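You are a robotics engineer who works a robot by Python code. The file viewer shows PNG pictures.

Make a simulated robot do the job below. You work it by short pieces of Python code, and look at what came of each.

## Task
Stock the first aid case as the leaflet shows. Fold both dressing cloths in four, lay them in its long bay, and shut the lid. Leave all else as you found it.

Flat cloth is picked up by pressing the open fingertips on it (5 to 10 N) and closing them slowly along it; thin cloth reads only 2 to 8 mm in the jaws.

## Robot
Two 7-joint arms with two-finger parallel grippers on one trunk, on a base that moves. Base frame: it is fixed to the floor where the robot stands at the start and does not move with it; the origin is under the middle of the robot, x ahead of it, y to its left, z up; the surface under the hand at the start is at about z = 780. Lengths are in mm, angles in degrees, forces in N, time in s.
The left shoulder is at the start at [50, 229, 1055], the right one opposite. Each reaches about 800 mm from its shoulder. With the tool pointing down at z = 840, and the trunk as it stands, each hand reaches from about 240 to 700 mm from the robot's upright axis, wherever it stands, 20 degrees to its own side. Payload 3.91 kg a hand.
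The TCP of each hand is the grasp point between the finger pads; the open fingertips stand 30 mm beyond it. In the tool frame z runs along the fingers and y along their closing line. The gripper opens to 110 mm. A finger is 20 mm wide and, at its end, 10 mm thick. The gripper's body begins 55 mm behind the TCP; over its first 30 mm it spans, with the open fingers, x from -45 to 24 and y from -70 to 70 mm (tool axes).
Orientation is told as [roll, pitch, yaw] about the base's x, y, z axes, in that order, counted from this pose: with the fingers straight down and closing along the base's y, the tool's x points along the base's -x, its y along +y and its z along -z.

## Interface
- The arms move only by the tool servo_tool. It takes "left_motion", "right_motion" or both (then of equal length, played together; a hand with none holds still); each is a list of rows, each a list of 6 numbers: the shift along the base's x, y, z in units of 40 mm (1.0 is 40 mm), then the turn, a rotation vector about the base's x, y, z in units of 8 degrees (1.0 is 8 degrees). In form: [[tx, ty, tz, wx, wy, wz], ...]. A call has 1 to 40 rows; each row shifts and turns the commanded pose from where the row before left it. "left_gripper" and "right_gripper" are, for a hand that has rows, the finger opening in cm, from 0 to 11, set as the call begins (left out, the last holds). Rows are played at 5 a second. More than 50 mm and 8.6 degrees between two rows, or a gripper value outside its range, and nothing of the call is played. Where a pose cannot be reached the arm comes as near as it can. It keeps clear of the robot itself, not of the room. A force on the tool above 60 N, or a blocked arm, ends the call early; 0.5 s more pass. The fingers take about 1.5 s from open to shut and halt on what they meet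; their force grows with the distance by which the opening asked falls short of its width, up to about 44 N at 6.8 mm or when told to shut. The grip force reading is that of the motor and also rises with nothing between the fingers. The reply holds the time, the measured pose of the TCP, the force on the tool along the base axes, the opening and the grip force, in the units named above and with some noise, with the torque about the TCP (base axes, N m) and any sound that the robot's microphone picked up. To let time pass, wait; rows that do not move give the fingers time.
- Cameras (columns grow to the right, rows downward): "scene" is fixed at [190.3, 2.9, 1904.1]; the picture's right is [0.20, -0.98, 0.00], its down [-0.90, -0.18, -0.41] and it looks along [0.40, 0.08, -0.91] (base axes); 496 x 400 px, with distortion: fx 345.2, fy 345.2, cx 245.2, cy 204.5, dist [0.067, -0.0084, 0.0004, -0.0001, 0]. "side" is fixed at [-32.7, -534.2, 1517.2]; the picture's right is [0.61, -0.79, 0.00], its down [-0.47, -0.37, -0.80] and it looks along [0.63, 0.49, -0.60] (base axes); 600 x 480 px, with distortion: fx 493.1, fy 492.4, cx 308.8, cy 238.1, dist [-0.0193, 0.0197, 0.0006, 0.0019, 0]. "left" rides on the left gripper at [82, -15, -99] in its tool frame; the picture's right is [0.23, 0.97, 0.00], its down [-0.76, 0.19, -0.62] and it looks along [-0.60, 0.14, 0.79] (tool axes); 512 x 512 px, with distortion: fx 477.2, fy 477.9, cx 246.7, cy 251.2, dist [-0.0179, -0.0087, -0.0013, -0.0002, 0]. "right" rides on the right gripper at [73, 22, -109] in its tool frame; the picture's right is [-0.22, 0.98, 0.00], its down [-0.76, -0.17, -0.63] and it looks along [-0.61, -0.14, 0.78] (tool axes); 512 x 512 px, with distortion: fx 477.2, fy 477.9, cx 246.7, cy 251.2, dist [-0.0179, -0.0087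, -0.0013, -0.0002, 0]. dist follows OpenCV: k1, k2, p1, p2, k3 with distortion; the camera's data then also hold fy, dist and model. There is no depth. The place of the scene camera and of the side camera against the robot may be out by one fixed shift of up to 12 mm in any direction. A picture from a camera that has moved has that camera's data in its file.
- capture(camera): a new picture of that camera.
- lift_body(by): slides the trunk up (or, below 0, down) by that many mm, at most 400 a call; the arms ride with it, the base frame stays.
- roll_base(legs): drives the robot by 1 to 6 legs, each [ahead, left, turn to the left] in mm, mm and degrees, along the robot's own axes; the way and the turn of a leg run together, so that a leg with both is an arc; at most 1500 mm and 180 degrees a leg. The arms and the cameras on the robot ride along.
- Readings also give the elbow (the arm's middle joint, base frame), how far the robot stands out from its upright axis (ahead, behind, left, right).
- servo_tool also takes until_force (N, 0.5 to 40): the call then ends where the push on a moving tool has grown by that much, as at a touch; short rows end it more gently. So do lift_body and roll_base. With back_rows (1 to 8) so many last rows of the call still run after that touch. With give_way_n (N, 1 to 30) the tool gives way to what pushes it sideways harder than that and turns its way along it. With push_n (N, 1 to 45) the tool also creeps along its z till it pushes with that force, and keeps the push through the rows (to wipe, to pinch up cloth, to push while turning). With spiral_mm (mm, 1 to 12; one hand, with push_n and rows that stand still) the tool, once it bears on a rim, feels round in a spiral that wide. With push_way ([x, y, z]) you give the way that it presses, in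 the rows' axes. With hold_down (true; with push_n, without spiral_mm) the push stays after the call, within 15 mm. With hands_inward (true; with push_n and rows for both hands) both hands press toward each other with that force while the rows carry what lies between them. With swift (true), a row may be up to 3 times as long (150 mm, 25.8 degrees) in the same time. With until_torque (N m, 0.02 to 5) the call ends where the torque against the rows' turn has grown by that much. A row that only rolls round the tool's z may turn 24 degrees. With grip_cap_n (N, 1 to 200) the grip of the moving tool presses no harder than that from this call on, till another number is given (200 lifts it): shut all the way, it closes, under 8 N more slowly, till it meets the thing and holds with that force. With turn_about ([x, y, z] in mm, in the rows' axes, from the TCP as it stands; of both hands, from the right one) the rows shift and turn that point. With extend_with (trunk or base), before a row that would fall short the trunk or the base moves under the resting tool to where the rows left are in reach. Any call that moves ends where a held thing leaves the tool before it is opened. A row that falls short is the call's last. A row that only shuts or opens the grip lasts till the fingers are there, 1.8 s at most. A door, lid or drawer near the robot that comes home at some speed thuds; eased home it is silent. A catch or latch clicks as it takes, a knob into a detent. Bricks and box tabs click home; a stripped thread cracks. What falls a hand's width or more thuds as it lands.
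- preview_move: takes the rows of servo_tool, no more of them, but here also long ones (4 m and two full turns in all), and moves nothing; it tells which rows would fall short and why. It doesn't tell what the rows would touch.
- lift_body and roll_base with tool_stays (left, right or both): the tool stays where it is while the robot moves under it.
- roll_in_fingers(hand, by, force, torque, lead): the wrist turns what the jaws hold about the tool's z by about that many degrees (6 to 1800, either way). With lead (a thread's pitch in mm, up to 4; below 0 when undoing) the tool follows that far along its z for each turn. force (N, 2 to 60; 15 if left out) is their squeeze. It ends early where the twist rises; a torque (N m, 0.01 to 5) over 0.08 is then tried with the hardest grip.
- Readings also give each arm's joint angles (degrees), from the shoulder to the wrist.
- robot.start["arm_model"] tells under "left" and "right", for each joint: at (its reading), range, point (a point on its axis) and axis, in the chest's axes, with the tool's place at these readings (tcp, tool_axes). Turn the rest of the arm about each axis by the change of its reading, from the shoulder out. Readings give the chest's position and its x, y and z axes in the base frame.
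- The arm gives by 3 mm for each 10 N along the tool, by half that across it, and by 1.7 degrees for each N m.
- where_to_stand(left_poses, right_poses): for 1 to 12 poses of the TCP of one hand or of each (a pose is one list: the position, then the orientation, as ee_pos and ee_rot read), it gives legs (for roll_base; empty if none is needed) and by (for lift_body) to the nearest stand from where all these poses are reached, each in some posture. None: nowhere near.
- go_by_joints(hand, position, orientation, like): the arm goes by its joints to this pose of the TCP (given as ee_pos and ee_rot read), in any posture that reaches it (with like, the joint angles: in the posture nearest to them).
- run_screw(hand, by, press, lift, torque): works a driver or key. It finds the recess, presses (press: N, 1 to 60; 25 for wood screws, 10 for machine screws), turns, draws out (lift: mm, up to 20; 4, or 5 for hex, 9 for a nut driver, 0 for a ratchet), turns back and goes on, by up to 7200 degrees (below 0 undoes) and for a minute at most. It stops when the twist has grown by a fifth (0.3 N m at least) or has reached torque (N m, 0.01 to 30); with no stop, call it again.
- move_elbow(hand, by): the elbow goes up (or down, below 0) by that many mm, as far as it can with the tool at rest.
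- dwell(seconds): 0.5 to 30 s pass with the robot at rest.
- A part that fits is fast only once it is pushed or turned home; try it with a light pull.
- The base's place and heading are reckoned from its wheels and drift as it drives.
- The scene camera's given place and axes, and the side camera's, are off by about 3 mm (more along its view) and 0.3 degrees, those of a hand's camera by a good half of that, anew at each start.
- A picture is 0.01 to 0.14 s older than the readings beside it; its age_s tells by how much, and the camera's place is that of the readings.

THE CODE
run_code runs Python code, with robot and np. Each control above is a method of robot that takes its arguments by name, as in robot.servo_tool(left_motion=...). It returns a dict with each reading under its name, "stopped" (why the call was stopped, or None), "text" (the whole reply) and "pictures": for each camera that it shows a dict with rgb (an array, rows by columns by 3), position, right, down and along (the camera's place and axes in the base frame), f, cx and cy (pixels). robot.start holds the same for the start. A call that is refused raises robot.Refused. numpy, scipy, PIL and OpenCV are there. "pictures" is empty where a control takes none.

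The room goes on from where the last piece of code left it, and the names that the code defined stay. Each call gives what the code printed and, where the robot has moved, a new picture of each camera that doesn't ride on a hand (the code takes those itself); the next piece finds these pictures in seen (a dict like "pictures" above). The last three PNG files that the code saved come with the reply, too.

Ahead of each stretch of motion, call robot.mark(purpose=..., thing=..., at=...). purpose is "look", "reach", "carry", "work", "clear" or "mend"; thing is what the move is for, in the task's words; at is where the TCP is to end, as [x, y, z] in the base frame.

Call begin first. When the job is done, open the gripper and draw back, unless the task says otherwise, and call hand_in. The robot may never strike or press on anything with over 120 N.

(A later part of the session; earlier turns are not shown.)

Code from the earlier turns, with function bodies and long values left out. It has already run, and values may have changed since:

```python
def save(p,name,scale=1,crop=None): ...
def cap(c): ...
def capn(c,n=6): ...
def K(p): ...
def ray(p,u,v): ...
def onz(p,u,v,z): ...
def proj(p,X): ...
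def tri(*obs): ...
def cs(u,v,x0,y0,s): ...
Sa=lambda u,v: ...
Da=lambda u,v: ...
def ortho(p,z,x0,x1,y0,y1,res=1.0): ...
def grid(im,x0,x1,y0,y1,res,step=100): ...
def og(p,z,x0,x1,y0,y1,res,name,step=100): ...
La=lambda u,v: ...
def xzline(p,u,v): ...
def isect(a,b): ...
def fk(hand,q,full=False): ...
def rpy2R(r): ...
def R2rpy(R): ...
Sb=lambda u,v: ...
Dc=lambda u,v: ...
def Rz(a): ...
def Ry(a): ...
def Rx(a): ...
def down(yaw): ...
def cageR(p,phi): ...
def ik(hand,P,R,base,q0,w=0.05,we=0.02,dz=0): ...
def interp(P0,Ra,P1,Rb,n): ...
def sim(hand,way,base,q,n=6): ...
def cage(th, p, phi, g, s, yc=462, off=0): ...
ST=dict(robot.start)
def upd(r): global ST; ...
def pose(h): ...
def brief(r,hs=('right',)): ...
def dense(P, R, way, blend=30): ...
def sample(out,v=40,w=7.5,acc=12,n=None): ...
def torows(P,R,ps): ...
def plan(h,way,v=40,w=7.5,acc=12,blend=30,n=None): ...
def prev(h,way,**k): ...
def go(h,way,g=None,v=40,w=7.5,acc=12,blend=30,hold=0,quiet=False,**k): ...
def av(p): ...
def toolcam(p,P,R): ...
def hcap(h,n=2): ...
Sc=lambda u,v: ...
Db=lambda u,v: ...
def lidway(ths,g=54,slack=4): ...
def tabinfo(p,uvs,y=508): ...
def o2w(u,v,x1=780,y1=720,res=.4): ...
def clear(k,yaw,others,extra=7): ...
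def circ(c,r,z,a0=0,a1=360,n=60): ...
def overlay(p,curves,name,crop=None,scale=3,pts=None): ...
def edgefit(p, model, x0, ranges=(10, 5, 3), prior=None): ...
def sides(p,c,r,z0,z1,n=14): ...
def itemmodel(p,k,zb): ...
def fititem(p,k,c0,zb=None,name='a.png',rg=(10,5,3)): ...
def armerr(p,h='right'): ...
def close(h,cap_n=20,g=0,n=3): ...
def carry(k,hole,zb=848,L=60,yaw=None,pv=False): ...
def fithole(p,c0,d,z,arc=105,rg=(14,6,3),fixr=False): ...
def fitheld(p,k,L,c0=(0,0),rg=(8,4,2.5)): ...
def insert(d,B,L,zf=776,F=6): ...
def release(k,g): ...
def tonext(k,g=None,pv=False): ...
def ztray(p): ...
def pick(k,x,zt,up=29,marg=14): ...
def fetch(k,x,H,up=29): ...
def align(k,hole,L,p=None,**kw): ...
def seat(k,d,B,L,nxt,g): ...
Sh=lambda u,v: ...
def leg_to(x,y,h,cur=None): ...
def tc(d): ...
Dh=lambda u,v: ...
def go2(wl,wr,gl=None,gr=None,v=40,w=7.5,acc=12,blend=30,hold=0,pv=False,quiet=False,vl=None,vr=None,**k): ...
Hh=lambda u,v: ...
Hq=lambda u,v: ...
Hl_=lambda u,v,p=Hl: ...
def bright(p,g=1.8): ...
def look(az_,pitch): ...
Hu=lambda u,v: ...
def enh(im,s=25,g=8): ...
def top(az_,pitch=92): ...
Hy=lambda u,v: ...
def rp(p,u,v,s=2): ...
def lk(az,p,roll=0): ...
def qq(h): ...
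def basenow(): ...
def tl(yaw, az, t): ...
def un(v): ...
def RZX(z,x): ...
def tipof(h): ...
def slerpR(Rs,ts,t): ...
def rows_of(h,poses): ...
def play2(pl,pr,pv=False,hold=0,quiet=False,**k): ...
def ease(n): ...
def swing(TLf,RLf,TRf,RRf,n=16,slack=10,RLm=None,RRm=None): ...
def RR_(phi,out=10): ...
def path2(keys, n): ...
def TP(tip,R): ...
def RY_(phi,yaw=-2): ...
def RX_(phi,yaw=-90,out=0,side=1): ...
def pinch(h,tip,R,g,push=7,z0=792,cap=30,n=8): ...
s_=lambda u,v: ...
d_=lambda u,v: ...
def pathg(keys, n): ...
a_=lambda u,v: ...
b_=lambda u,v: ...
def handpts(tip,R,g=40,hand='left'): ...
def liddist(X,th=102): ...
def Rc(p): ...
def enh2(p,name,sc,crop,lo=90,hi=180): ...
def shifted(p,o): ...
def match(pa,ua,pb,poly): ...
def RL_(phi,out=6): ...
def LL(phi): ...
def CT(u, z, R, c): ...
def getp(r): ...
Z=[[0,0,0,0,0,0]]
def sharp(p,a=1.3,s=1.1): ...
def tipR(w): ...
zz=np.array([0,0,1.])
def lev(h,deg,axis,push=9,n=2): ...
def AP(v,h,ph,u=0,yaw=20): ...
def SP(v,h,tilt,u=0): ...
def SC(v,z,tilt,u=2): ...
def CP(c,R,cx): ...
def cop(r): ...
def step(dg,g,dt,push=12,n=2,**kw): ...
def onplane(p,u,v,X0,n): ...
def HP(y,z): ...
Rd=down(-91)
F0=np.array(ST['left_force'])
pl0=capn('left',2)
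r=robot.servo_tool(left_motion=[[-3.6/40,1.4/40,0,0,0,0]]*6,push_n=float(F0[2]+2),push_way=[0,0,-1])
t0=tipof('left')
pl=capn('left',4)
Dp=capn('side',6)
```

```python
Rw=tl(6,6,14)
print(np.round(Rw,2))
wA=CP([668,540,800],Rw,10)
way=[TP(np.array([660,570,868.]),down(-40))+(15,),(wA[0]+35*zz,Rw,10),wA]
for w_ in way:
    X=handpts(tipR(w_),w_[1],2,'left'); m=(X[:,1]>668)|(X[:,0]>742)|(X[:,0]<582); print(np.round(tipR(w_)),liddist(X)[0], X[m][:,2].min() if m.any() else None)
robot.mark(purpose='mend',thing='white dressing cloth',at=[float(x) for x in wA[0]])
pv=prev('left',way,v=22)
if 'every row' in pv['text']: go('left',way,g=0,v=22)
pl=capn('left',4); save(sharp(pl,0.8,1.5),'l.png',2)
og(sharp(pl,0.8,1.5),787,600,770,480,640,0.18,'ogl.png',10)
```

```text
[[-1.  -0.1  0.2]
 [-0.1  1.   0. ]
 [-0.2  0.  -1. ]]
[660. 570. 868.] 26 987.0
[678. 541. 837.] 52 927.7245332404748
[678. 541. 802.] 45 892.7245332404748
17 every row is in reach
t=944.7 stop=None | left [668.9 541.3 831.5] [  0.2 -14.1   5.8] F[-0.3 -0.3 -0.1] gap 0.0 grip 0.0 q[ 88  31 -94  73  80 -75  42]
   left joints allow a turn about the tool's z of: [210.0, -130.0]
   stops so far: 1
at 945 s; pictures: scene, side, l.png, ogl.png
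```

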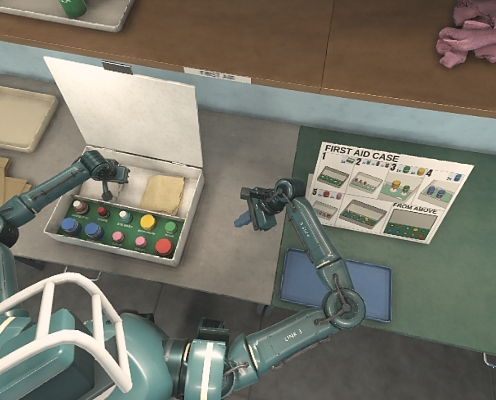

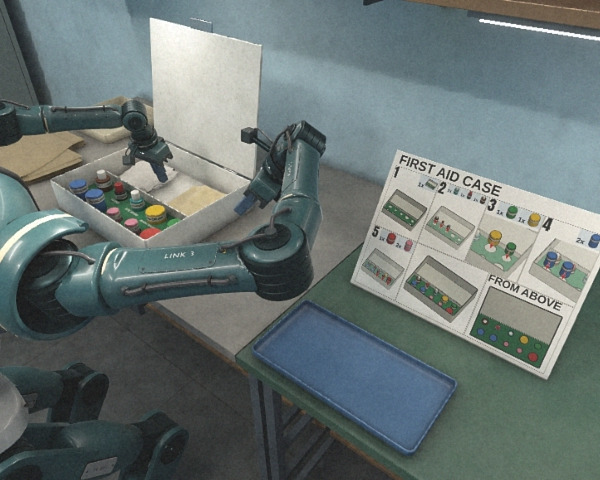

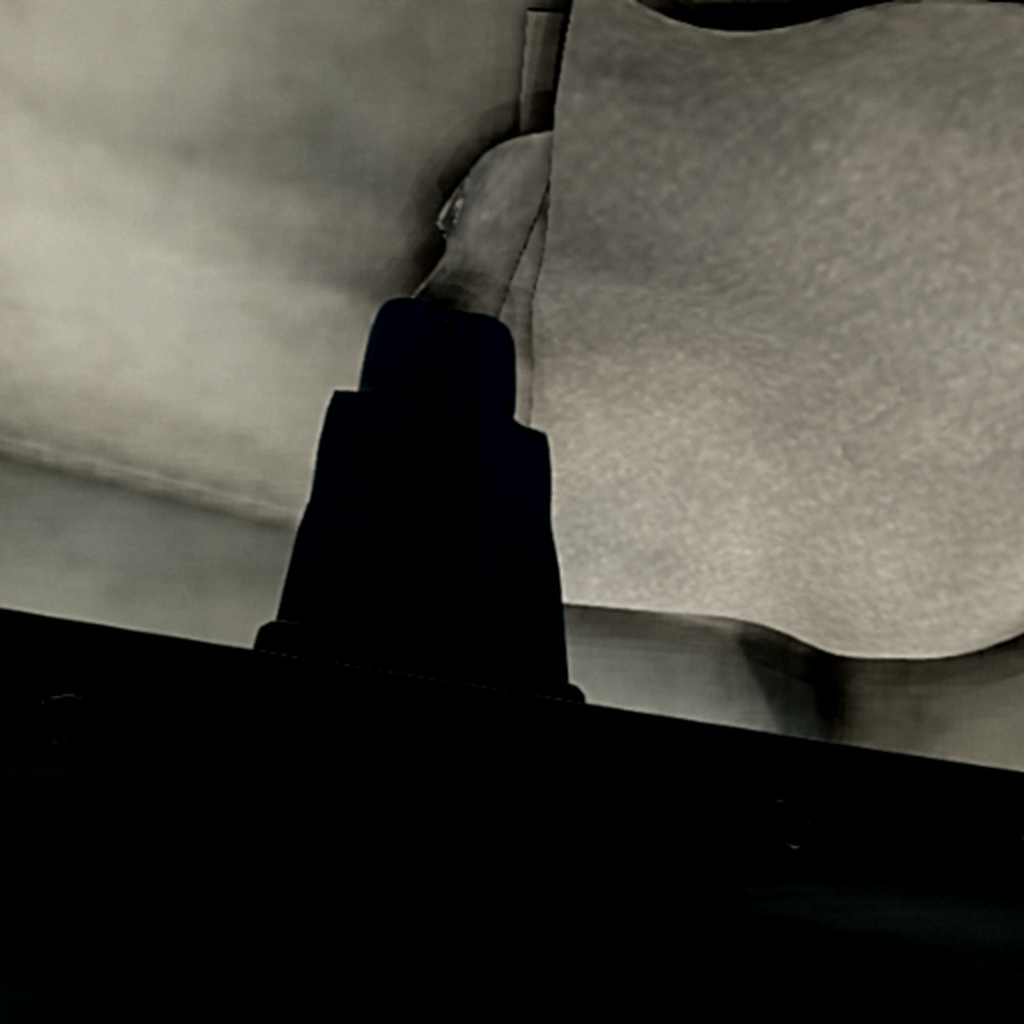

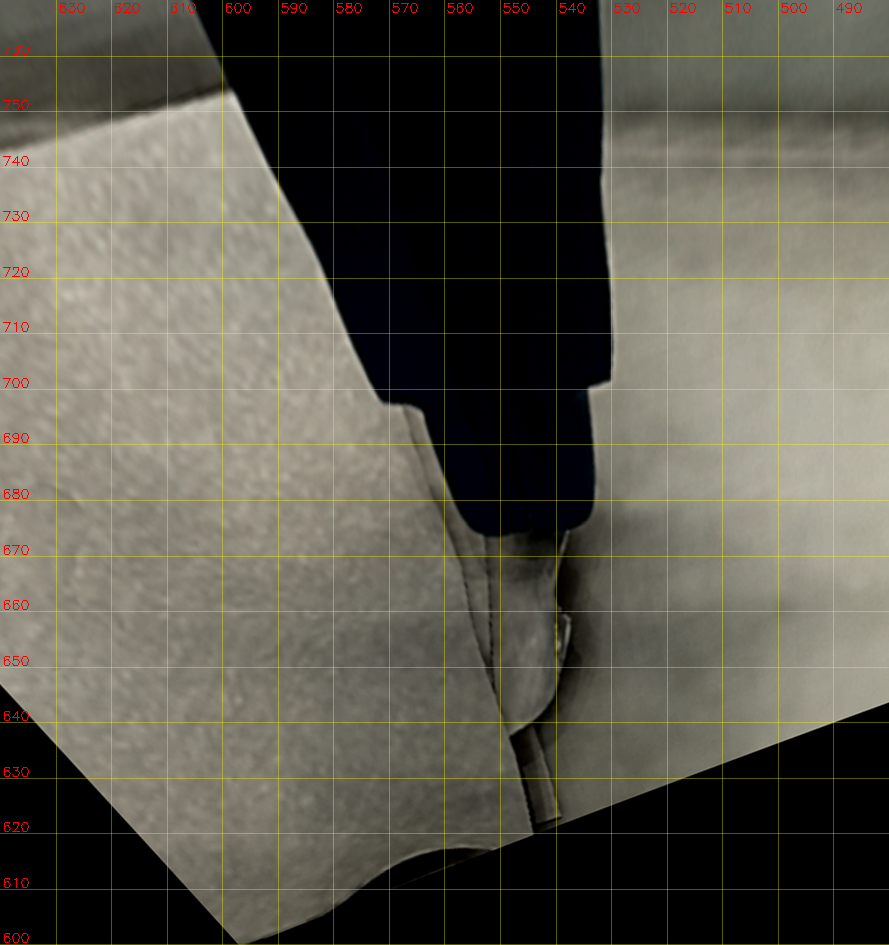

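```python
go('left',[CP([668,540,787.5],Rw,10)],v=12,quiet=True)
r=robot.servo_tool(left_motion=Z*4,push_n=5,push_way=[0,0,-1]); upd(r); print(r['left_force'],tipof('left'))
robot.mark(purpose='mend',thing='white dressing cloth',at=[float(x) for x in CP([642,535,785],Rw,10)[0]])
r=robot.servo_tool(left_motion=[[-3.7/40,-0.68/40,0,0,0,0]]*7,push_n=5,push_way=[0,0,-1]); upd(r); print(r['left_force'],tipof('left'))
pl0=capn('left',2)
t0=tipof('left')
go('left',[TP(t0+np.array([0,0,25.]),Rw)+(8,),CP([662,545,835],Rw,10)],v=16,quiet=True)
pl=capn('left',4); save(pl,'l.png',2)
og(sharp(pl,0.8,1.5),787,570,770,480,680,0.2,'ogl.png',10)
Sp=capn('scene',8); og(sharp(Sp,1.0),797,550,770,480,700,0.22,'og.png',20)
```

```text
[-1.1, -0.2, 5.2] [677.9 540.3 788.2]
[2.7, 0.6, 4.6] [653.7 535.9 788.6]
at 950 s; pictures: scene, side, l.png, ogl.png, og.png
```

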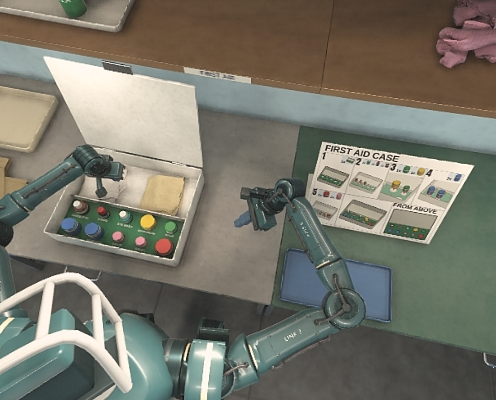

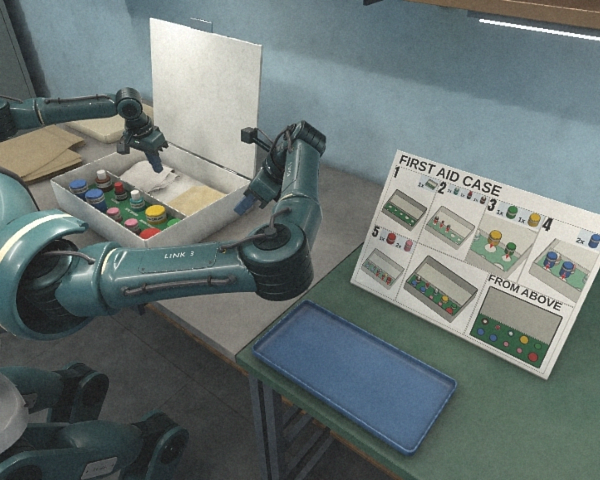

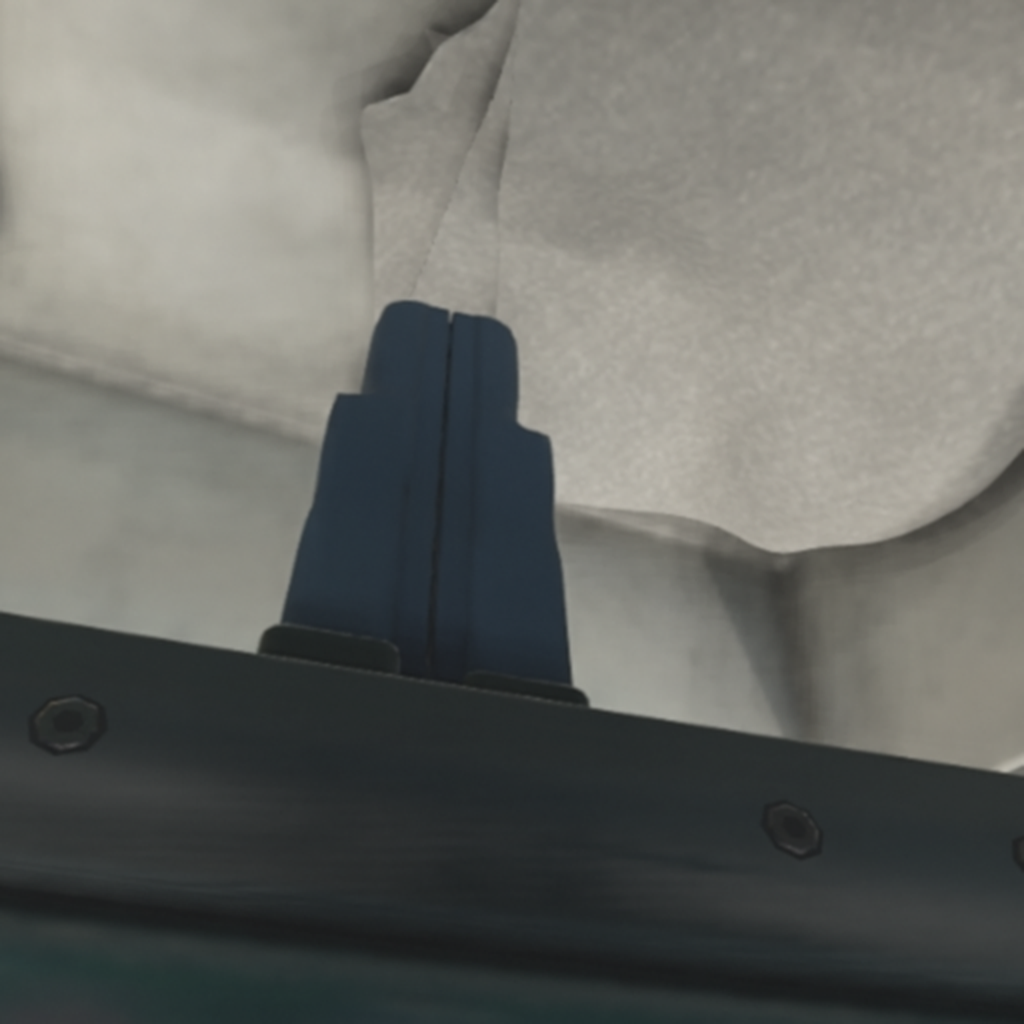

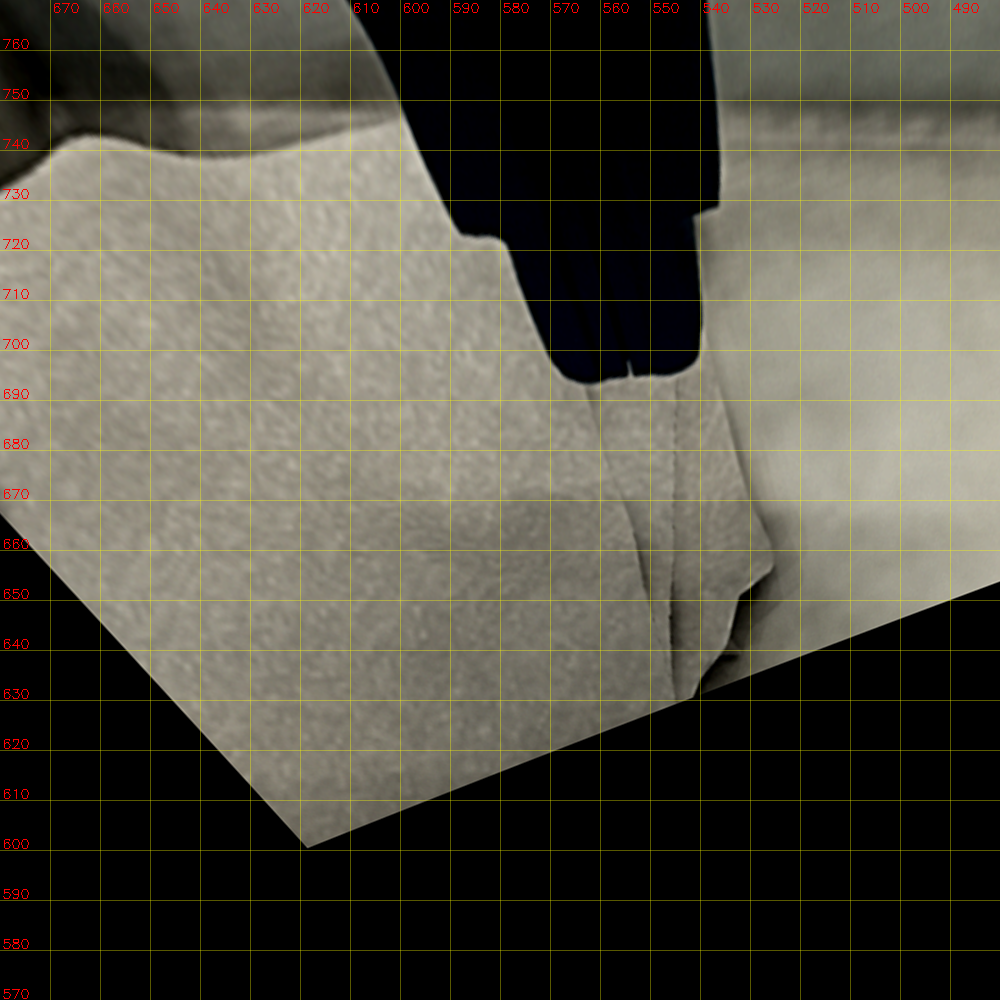

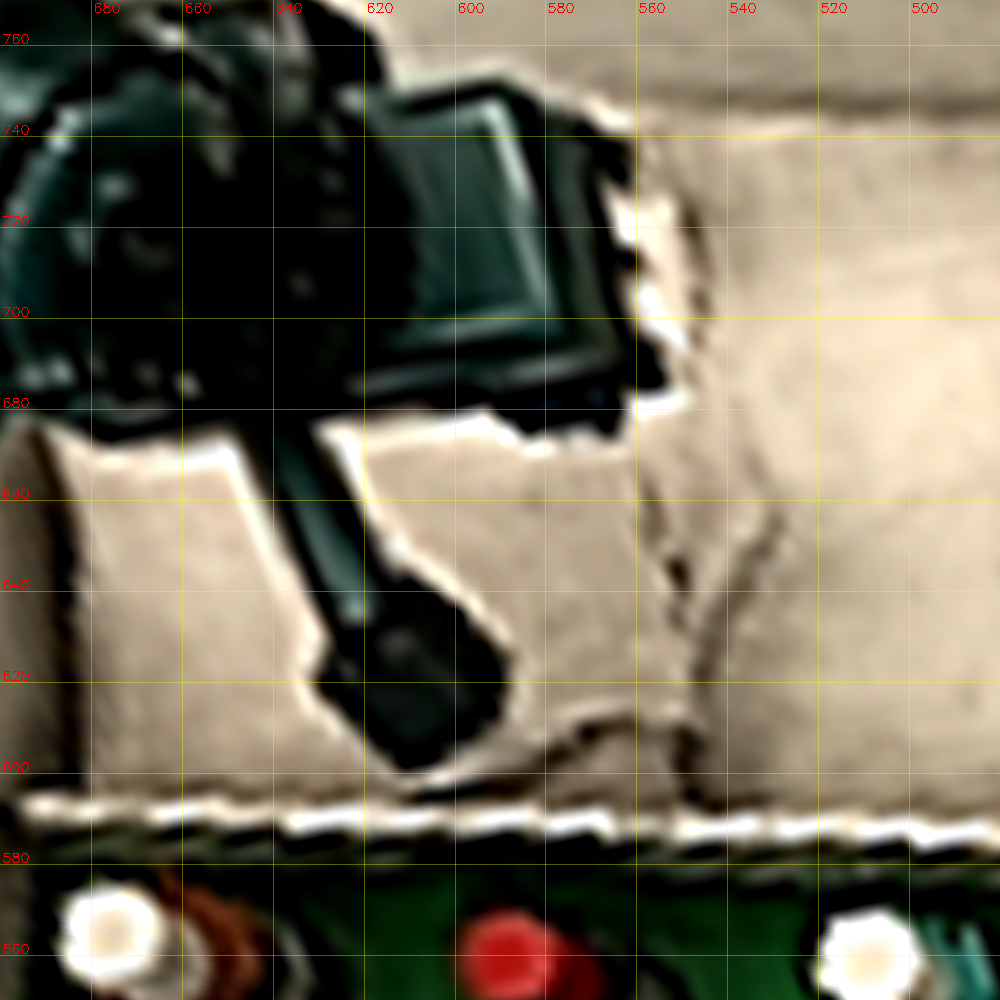

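```python
import inspect
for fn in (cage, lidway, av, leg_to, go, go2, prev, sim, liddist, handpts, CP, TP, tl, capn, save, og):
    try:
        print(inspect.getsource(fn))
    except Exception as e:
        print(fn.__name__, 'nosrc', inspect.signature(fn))
print(basenow(), pose('left'), pose('right'))
pl=capn('left',3); ps=capn('side',3); pc=capn('scene',3)
save(pl,'a_left',2); save(ps,'a_side',2); save(pc,'a_scene',2)
```

```text
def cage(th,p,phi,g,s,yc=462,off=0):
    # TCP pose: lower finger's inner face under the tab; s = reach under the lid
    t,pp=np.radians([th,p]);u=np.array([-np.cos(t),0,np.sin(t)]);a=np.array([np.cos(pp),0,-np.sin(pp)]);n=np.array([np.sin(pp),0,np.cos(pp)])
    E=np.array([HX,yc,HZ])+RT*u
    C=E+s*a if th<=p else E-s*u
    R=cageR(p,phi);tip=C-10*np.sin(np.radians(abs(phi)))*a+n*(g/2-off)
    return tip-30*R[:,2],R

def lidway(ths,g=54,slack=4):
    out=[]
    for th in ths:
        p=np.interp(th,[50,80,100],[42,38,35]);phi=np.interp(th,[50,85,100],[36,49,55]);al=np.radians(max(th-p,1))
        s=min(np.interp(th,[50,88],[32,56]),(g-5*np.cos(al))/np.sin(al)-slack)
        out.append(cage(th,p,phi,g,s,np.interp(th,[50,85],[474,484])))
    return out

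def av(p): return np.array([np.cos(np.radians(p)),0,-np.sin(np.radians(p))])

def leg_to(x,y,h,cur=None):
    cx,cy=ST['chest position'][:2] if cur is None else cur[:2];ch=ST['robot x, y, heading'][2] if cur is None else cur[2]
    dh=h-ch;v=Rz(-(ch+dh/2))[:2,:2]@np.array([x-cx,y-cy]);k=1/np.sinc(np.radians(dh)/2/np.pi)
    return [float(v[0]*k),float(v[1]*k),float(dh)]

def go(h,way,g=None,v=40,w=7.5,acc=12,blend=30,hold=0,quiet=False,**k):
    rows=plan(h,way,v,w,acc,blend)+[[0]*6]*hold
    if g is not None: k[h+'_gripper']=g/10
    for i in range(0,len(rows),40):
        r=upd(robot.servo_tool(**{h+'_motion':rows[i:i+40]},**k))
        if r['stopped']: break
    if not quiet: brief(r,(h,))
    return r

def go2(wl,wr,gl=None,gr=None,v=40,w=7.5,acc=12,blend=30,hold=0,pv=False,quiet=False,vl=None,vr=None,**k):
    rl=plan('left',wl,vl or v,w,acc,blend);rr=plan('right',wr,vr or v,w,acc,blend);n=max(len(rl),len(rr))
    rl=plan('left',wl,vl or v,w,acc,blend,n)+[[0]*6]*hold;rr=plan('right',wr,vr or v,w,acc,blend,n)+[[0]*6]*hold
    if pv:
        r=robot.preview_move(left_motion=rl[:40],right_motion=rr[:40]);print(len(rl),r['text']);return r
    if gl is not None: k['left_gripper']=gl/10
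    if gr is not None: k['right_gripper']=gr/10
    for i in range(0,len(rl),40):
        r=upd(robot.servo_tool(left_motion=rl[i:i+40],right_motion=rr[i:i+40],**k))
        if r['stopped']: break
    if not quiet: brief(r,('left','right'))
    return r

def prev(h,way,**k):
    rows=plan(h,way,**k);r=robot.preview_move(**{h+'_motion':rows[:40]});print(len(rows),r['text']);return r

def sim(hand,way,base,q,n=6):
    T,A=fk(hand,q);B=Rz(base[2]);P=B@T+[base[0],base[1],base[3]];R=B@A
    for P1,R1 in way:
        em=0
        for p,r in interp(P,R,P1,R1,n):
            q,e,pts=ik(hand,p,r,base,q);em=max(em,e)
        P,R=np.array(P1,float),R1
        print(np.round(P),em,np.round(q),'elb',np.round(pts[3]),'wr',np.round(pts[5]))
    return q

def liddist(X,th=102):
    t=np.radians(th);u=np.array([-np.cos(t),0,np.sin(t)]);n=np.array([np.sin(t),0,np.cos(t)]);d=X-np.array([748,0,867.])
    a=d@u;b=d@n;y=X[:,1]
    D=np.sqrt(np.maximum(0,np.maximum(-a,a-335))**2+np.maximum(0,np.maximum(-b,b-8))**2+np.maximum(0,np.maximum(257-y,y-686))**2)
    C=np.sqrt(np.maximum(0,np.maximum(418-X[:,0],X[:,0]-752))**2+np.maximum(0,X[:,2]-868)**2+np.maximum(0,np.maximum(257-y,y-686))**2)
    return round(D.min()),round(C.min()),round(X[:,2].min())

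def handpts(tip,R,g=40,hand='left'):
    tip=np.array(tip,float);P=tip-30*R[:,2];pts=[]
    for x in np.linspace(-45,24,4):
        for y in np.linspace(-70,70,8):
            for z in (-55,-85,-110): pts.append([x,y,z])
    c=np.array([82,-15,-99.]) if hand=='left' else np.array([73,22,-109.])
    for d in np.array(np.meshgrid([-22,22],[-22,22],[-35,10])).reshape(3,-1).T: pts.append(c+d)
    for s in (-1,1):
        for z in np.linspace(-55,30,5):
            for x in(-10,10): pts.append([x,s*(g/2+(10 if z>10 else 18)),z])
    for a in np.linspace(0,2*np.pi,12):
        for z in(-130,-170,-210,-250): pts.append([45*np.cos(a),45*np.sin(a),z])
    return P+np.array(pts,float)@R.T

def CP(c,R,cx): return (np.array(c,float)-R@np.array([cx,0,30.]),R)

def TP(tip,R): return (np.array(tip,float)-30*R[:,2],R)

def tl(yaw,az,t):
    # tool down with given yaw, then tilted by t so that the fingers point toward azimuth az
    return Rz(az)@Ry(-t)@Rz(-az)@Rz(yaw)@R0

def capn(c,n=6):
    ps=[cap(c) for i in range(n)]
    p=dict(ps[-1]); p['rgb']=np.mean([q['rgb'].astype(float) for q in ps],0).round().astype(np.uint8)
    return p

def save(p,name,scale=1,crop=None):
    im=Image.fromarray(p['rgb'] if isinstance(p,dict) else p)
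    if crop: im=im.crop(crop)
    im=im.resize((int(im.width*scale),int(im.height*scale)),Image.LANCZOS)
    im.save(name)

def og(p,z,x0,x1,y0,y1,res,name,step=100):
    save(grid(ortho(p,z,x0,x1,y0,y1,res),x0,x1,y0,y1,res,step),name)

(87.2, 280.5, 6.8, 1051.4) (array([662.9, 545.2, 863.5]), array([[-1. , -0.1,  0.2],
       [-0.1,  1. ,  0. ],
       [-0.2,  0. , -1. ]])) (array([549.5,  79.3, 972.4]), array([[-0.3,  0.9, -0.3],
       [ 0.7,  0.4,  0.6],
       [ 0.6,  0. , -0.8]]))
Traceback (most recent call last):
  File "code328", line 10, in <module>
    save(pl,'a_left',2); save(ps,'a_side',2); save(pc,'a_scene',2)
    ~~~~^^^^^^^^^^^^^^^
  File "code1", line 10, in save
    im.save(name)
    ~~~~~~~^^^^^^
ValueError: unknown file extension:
at 950 s; pictures: none, as the robot has not moved
```

```python
save(pl,'a_left.png',2); save(ps,'a_side.png',2); save(pc,'a_scene.png',2)
```

```text
at 950 s; pictures: a_left.png, a_side.png, a_scene.png
```

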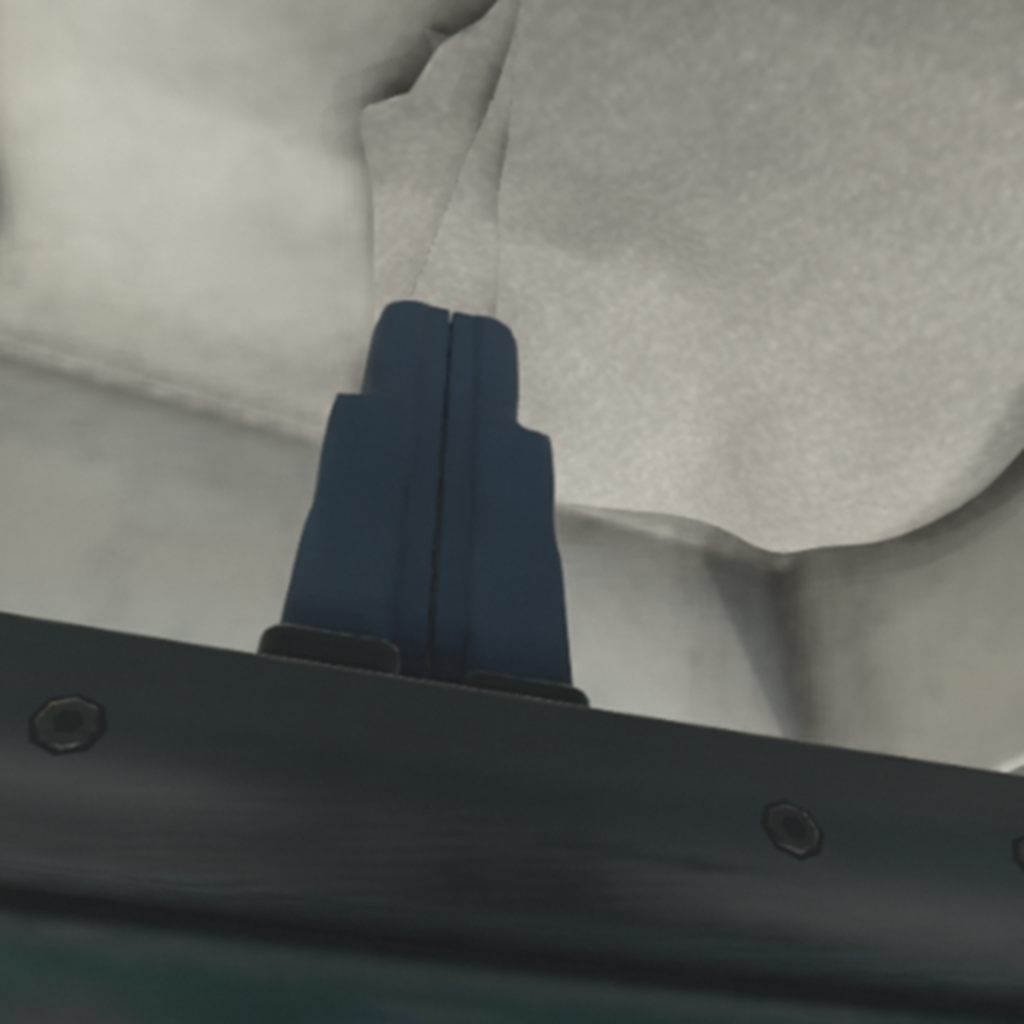

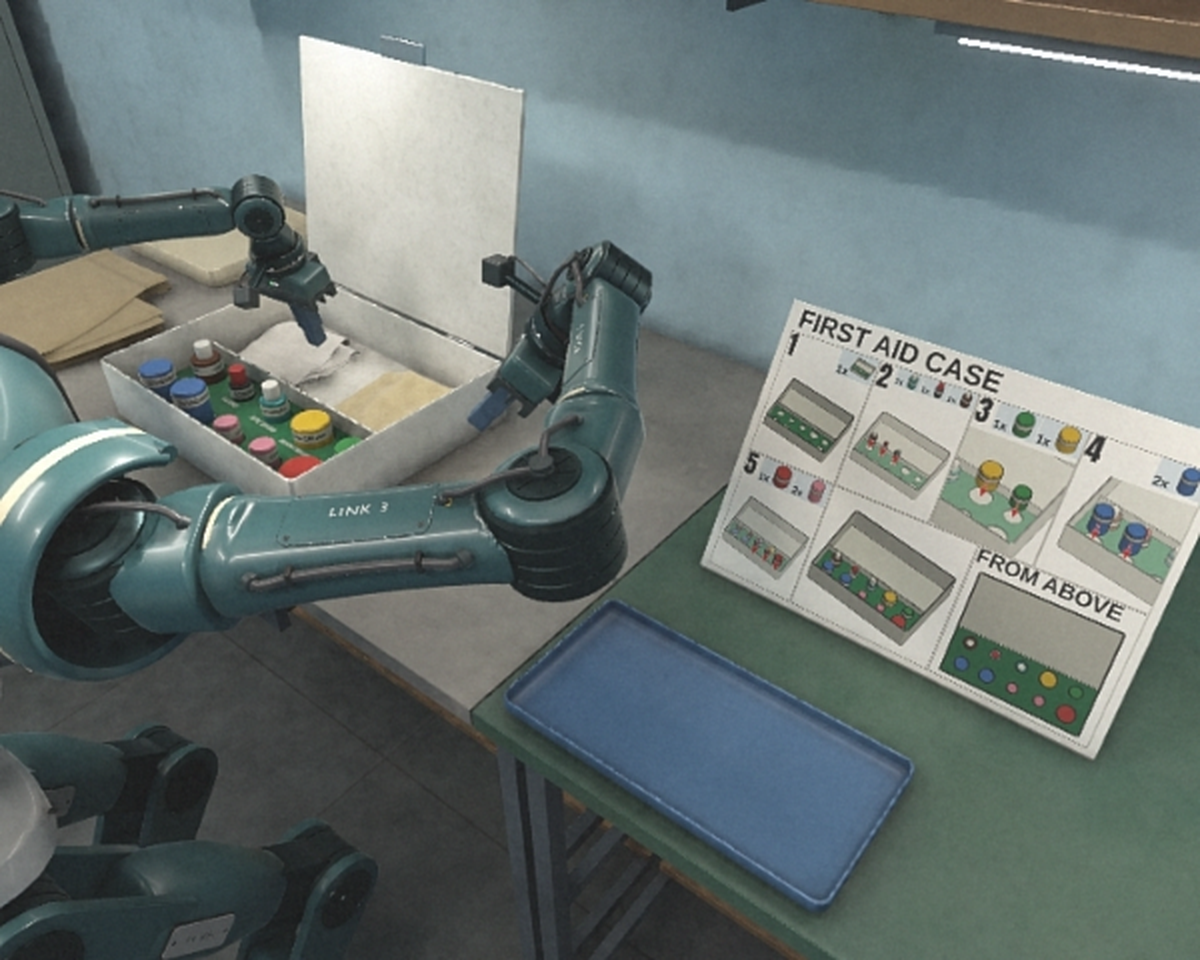

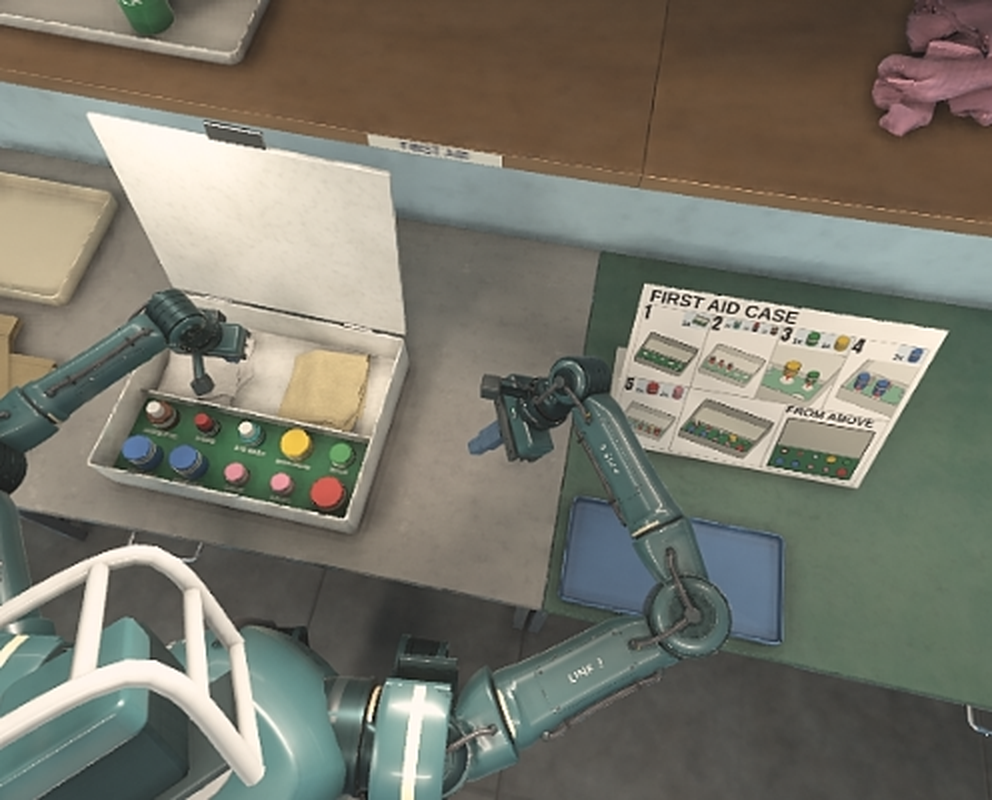

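```python
og(sharp(pl,1.5,3) if False else pl,788,560,770,470,700,0.25,'b_ortho.png',20)
ps=capn('side',8)
save(ps,'b_side.png',8,(105,150,235,225))
pr=capn('right',3); save(pr,'b_right.png',2)
```

```text
at 950 s; pictures: b_ortho.png, b_side.png, b_right.png
```

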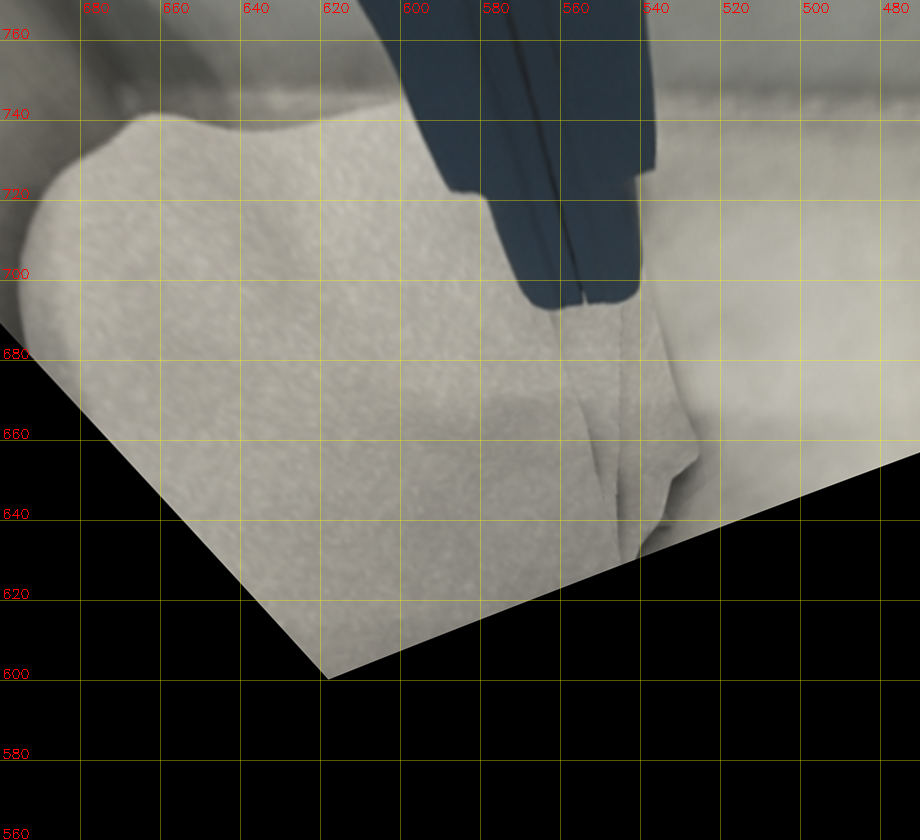

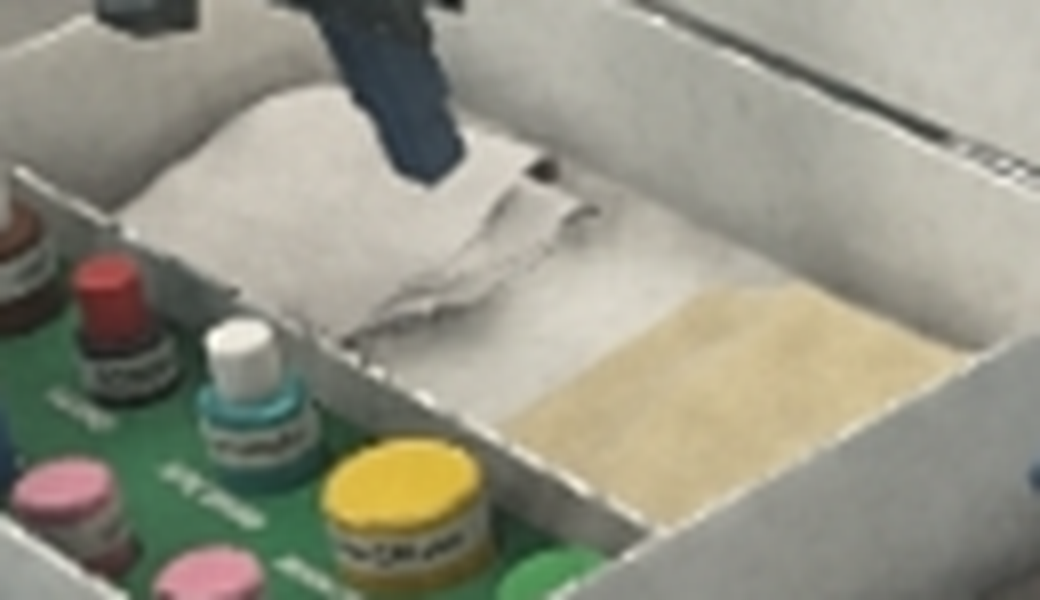

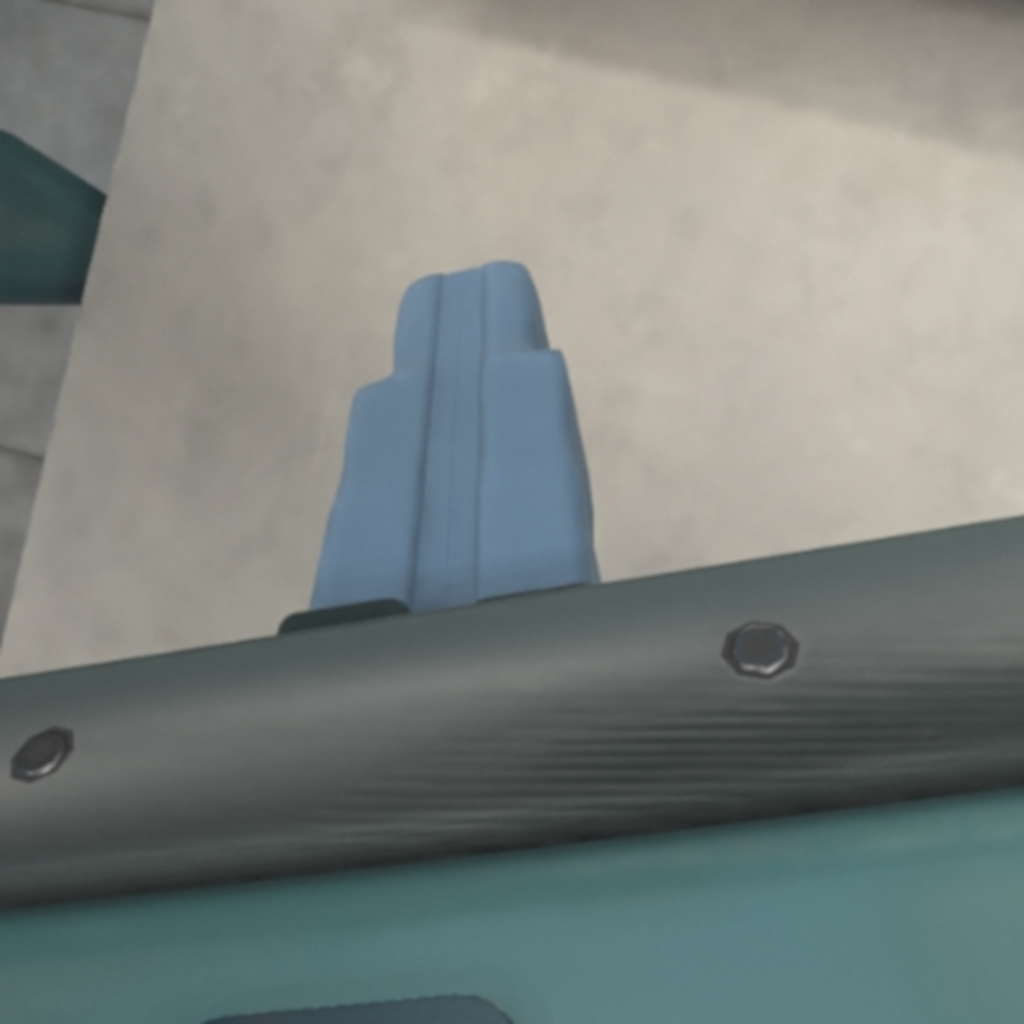

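```python
for R_,nm in ((Rw,'6,14'),(tl(4,4,17),'4,17'),(tl(0,0,18),'0,18')):
    for cx_ in (692,711):
        P_,_=CP([cx_,550,786],R_,10); tip_=P_+30*R_[:,2]
        X_=handpts(tip_,R_,0,'left')
        print(nm,cx_,np.round(tip_),liddist(X_), 'cam min z',np.round(X_[96:104].min(0)))
Rv=tl(4,4,17)
pv=prev('left',[CP([690,550,805],Rv,10)+(10,),CP([692,550,786],Rv,10)+(0,),CP([711,550,786],Rv,10)+(0,),CP([700,550,840],Rv,10)],v=20)
print(qq('left'))
```

```text
6,14 692 [702. 551. 788.] (19, 0, 786) cam min z [561. 500. 879.]
6,14 711 [721. 551. 788.] (0, 0, 786) cam min z [580. 500. 879.]
4,17 692 [702. 551. 789.] (26, 0, 786) cam min z [554. 503. 872.]
4,17 711 [721. 551. 789.] (8, 0, 786) cam min z [573. 503. 872.]
0,18 692 [702. 550. 789.] (33, 0, 786) cam min z [552. 513. 870.]
0,18 711 [721. 550. 789.] (14, 0, 786) cam min z [571. 513. 870.]
8 every row is in reach
[ 90.   32.7 -90.7  74.4  81.3 -79.3  41.8]
at 950 s; pictures: scene, side
```

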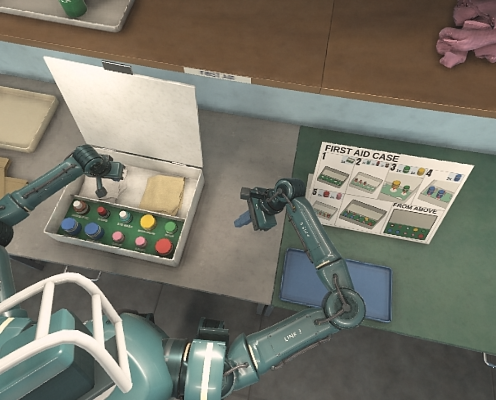

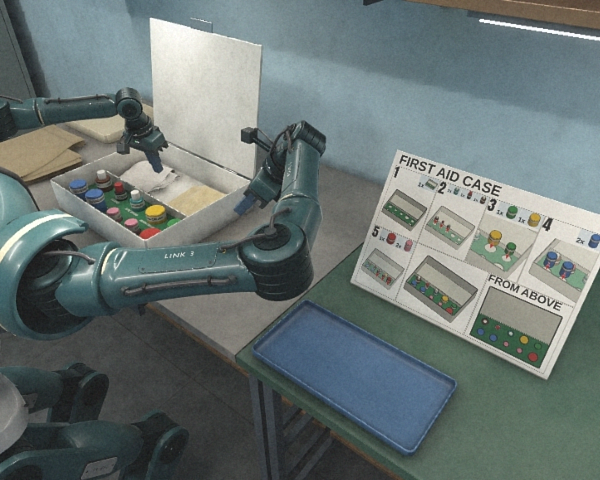

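```python
Rv=tl(0,0,18)
way=[CP([686,549,815],Rv,10)+(10,),CP([690,549,798],Rv,10)]
pv=prev('left',way+[CP([690,549,786],Rv,10),CP([710,549,786],Rv,10)],v=20)
if 'every row' in pv['text']:
    robot.mark(purpose='mend',thing='white dressing cloth',at=list(map(float,CP([690,549,786],Rv,10)[0])))
    r=go('left',way,v=20)
    pl2=capn('left',3)
    og(pl2,789,600,770,480,660,0.2,'c_ortho.png',10); save(pl2,'c_left.png',2)
```

```text
6 every row is in reach
t=951.1 stop=None | left [690.2 549.3 829.3] [  0.  -17.9   0. ] F[-0.2  0.   0.4] gap 0.0 grip 0.0 q[ 86  31 -90  69  78 -71  33]
   left joints allow a turn about the tool's z of: [200.0, -140.0]
   stops so far: 1
at 951 s; pictures: scene, side, c_ortho.png, c_left.png
```

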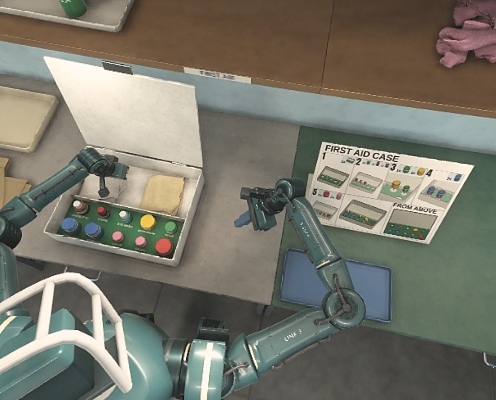

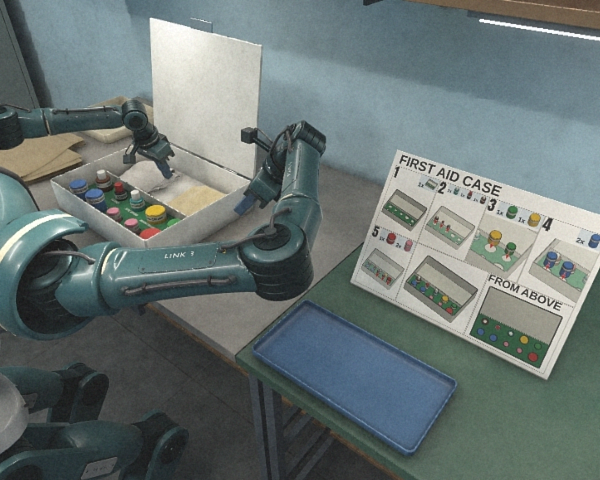

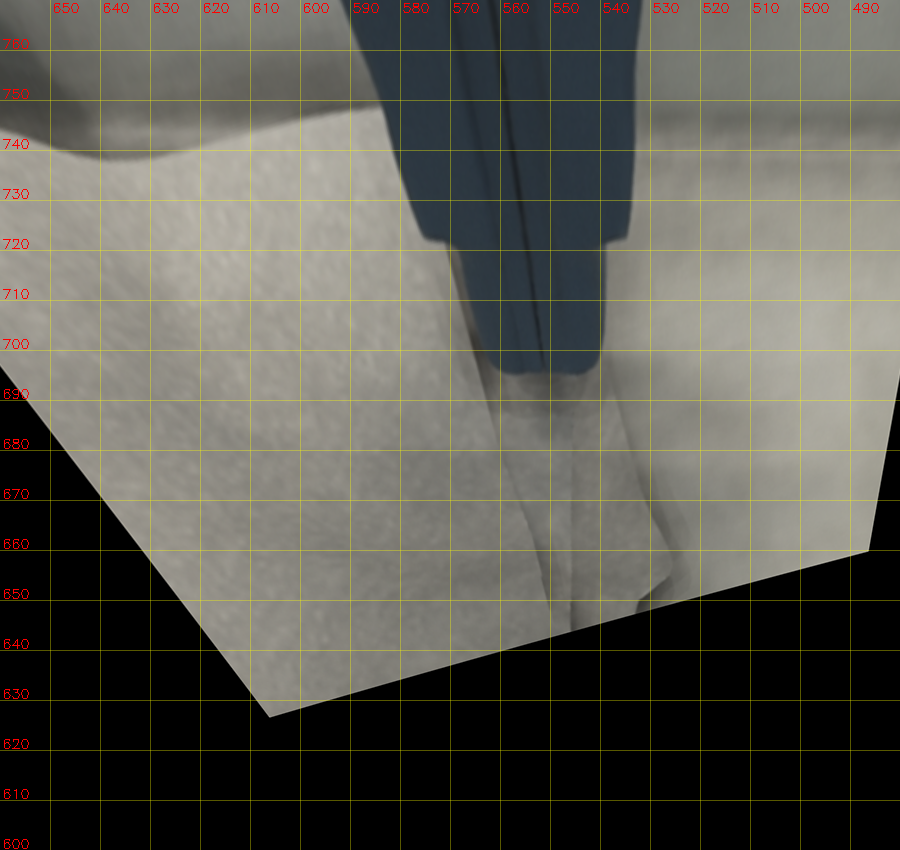

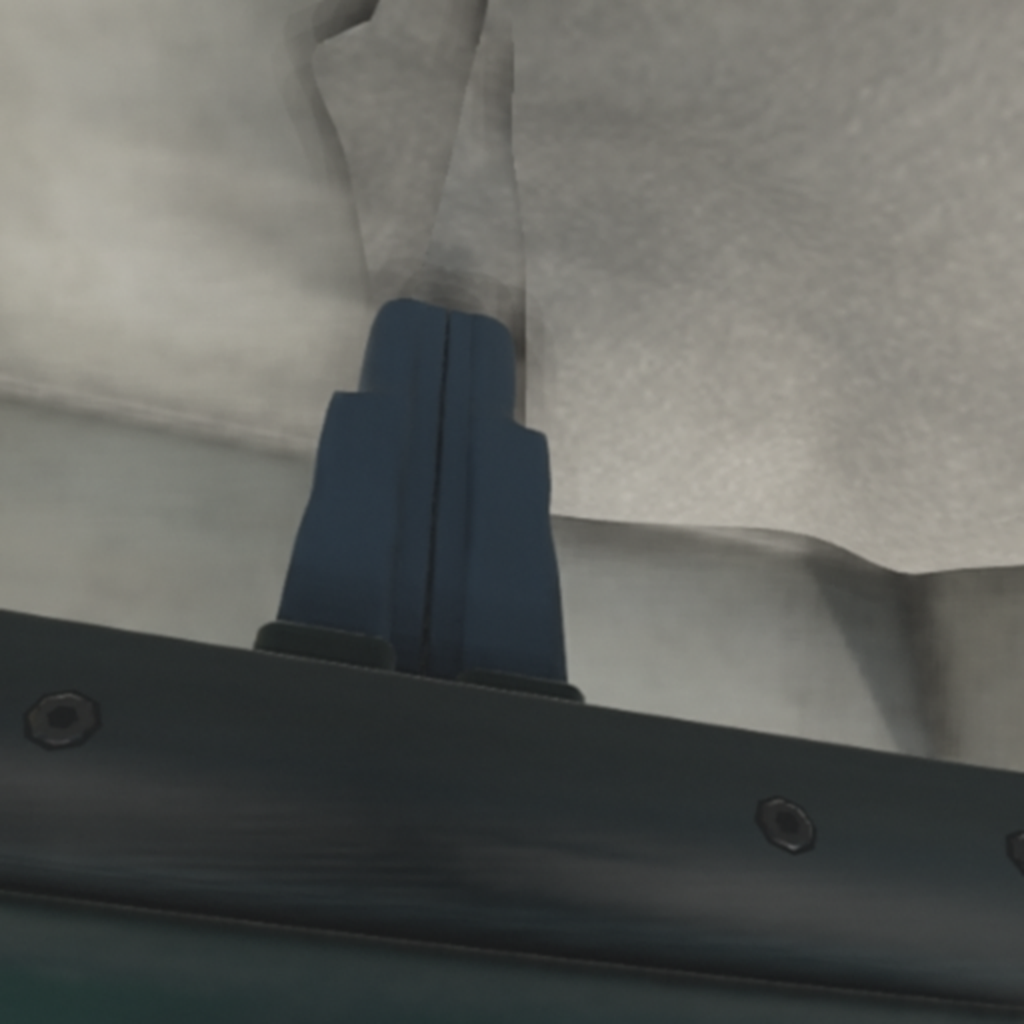

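```python
robot.mark(purpose='mend',thing='white dressing cloth',at=list(map(float,CP([708,550,786],Rv,10)[0])))
r=upd(robot.servo_tool(left_motion=[[0,0.3/40,-4/40,0,0,0]]*3+[[0,0,-2/40,0,0,0]]*2,until_force=2.5))
brief(r,('left',)); print(tipof('left'))
r=upd(robot.servo_tool(left_motion=[[0]*6]+[[3/40,0,0,0,0,0]]*6+[[0]*6],push_n=3.5,push_way=[0,0,-1]))
brief(r,('left',)); print(tipof('left'))
pl3=capn('left',3); og(pl3,789,600,770,480,660,0.2,'c_ortho.png',10)
ps=capn('side',8); save(ps,'b_side.png',8,(105,150,235,225))
```

```text
t=952.7 stop=stopped in row 5 (left hand): the force on the tool changed by as much as was asked; the commanded pose now lies on the row's line, as far along as the tool got | left [690.3 549.6 818. ] [ -0.1 -17.9   0.1] F[-0.2 -0.1  0.9] gap 0.0 grip 0.1 q[ 85  31 -92  69  78 -69  34]
   left joints allow a turn about the tool's z of: [200.0, -140.0]
   stops so far: 1
   stopped in row 5 (left hand): the force on the tool changed by as much as was asked; the commanded pose now lies on the row's line, as far along as the tool got
[699.5 549.6 789.5]
t=954.4 stop=None | left [707.9 549.5 817.4] [ -0.1 -17.8   0.1] F[-1.3  0.2  4. ] gap 0.0 grip 0.1 q[ 85  27 -91  62  79 -69  30]
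   left joints allow a turn about the tool's z of: [200.0, -140.0]
   stops so far: 1
[717.1 549.5 788.8]
at 954 s; pictures: scene, side, c_ortho.png, b_side.png
```

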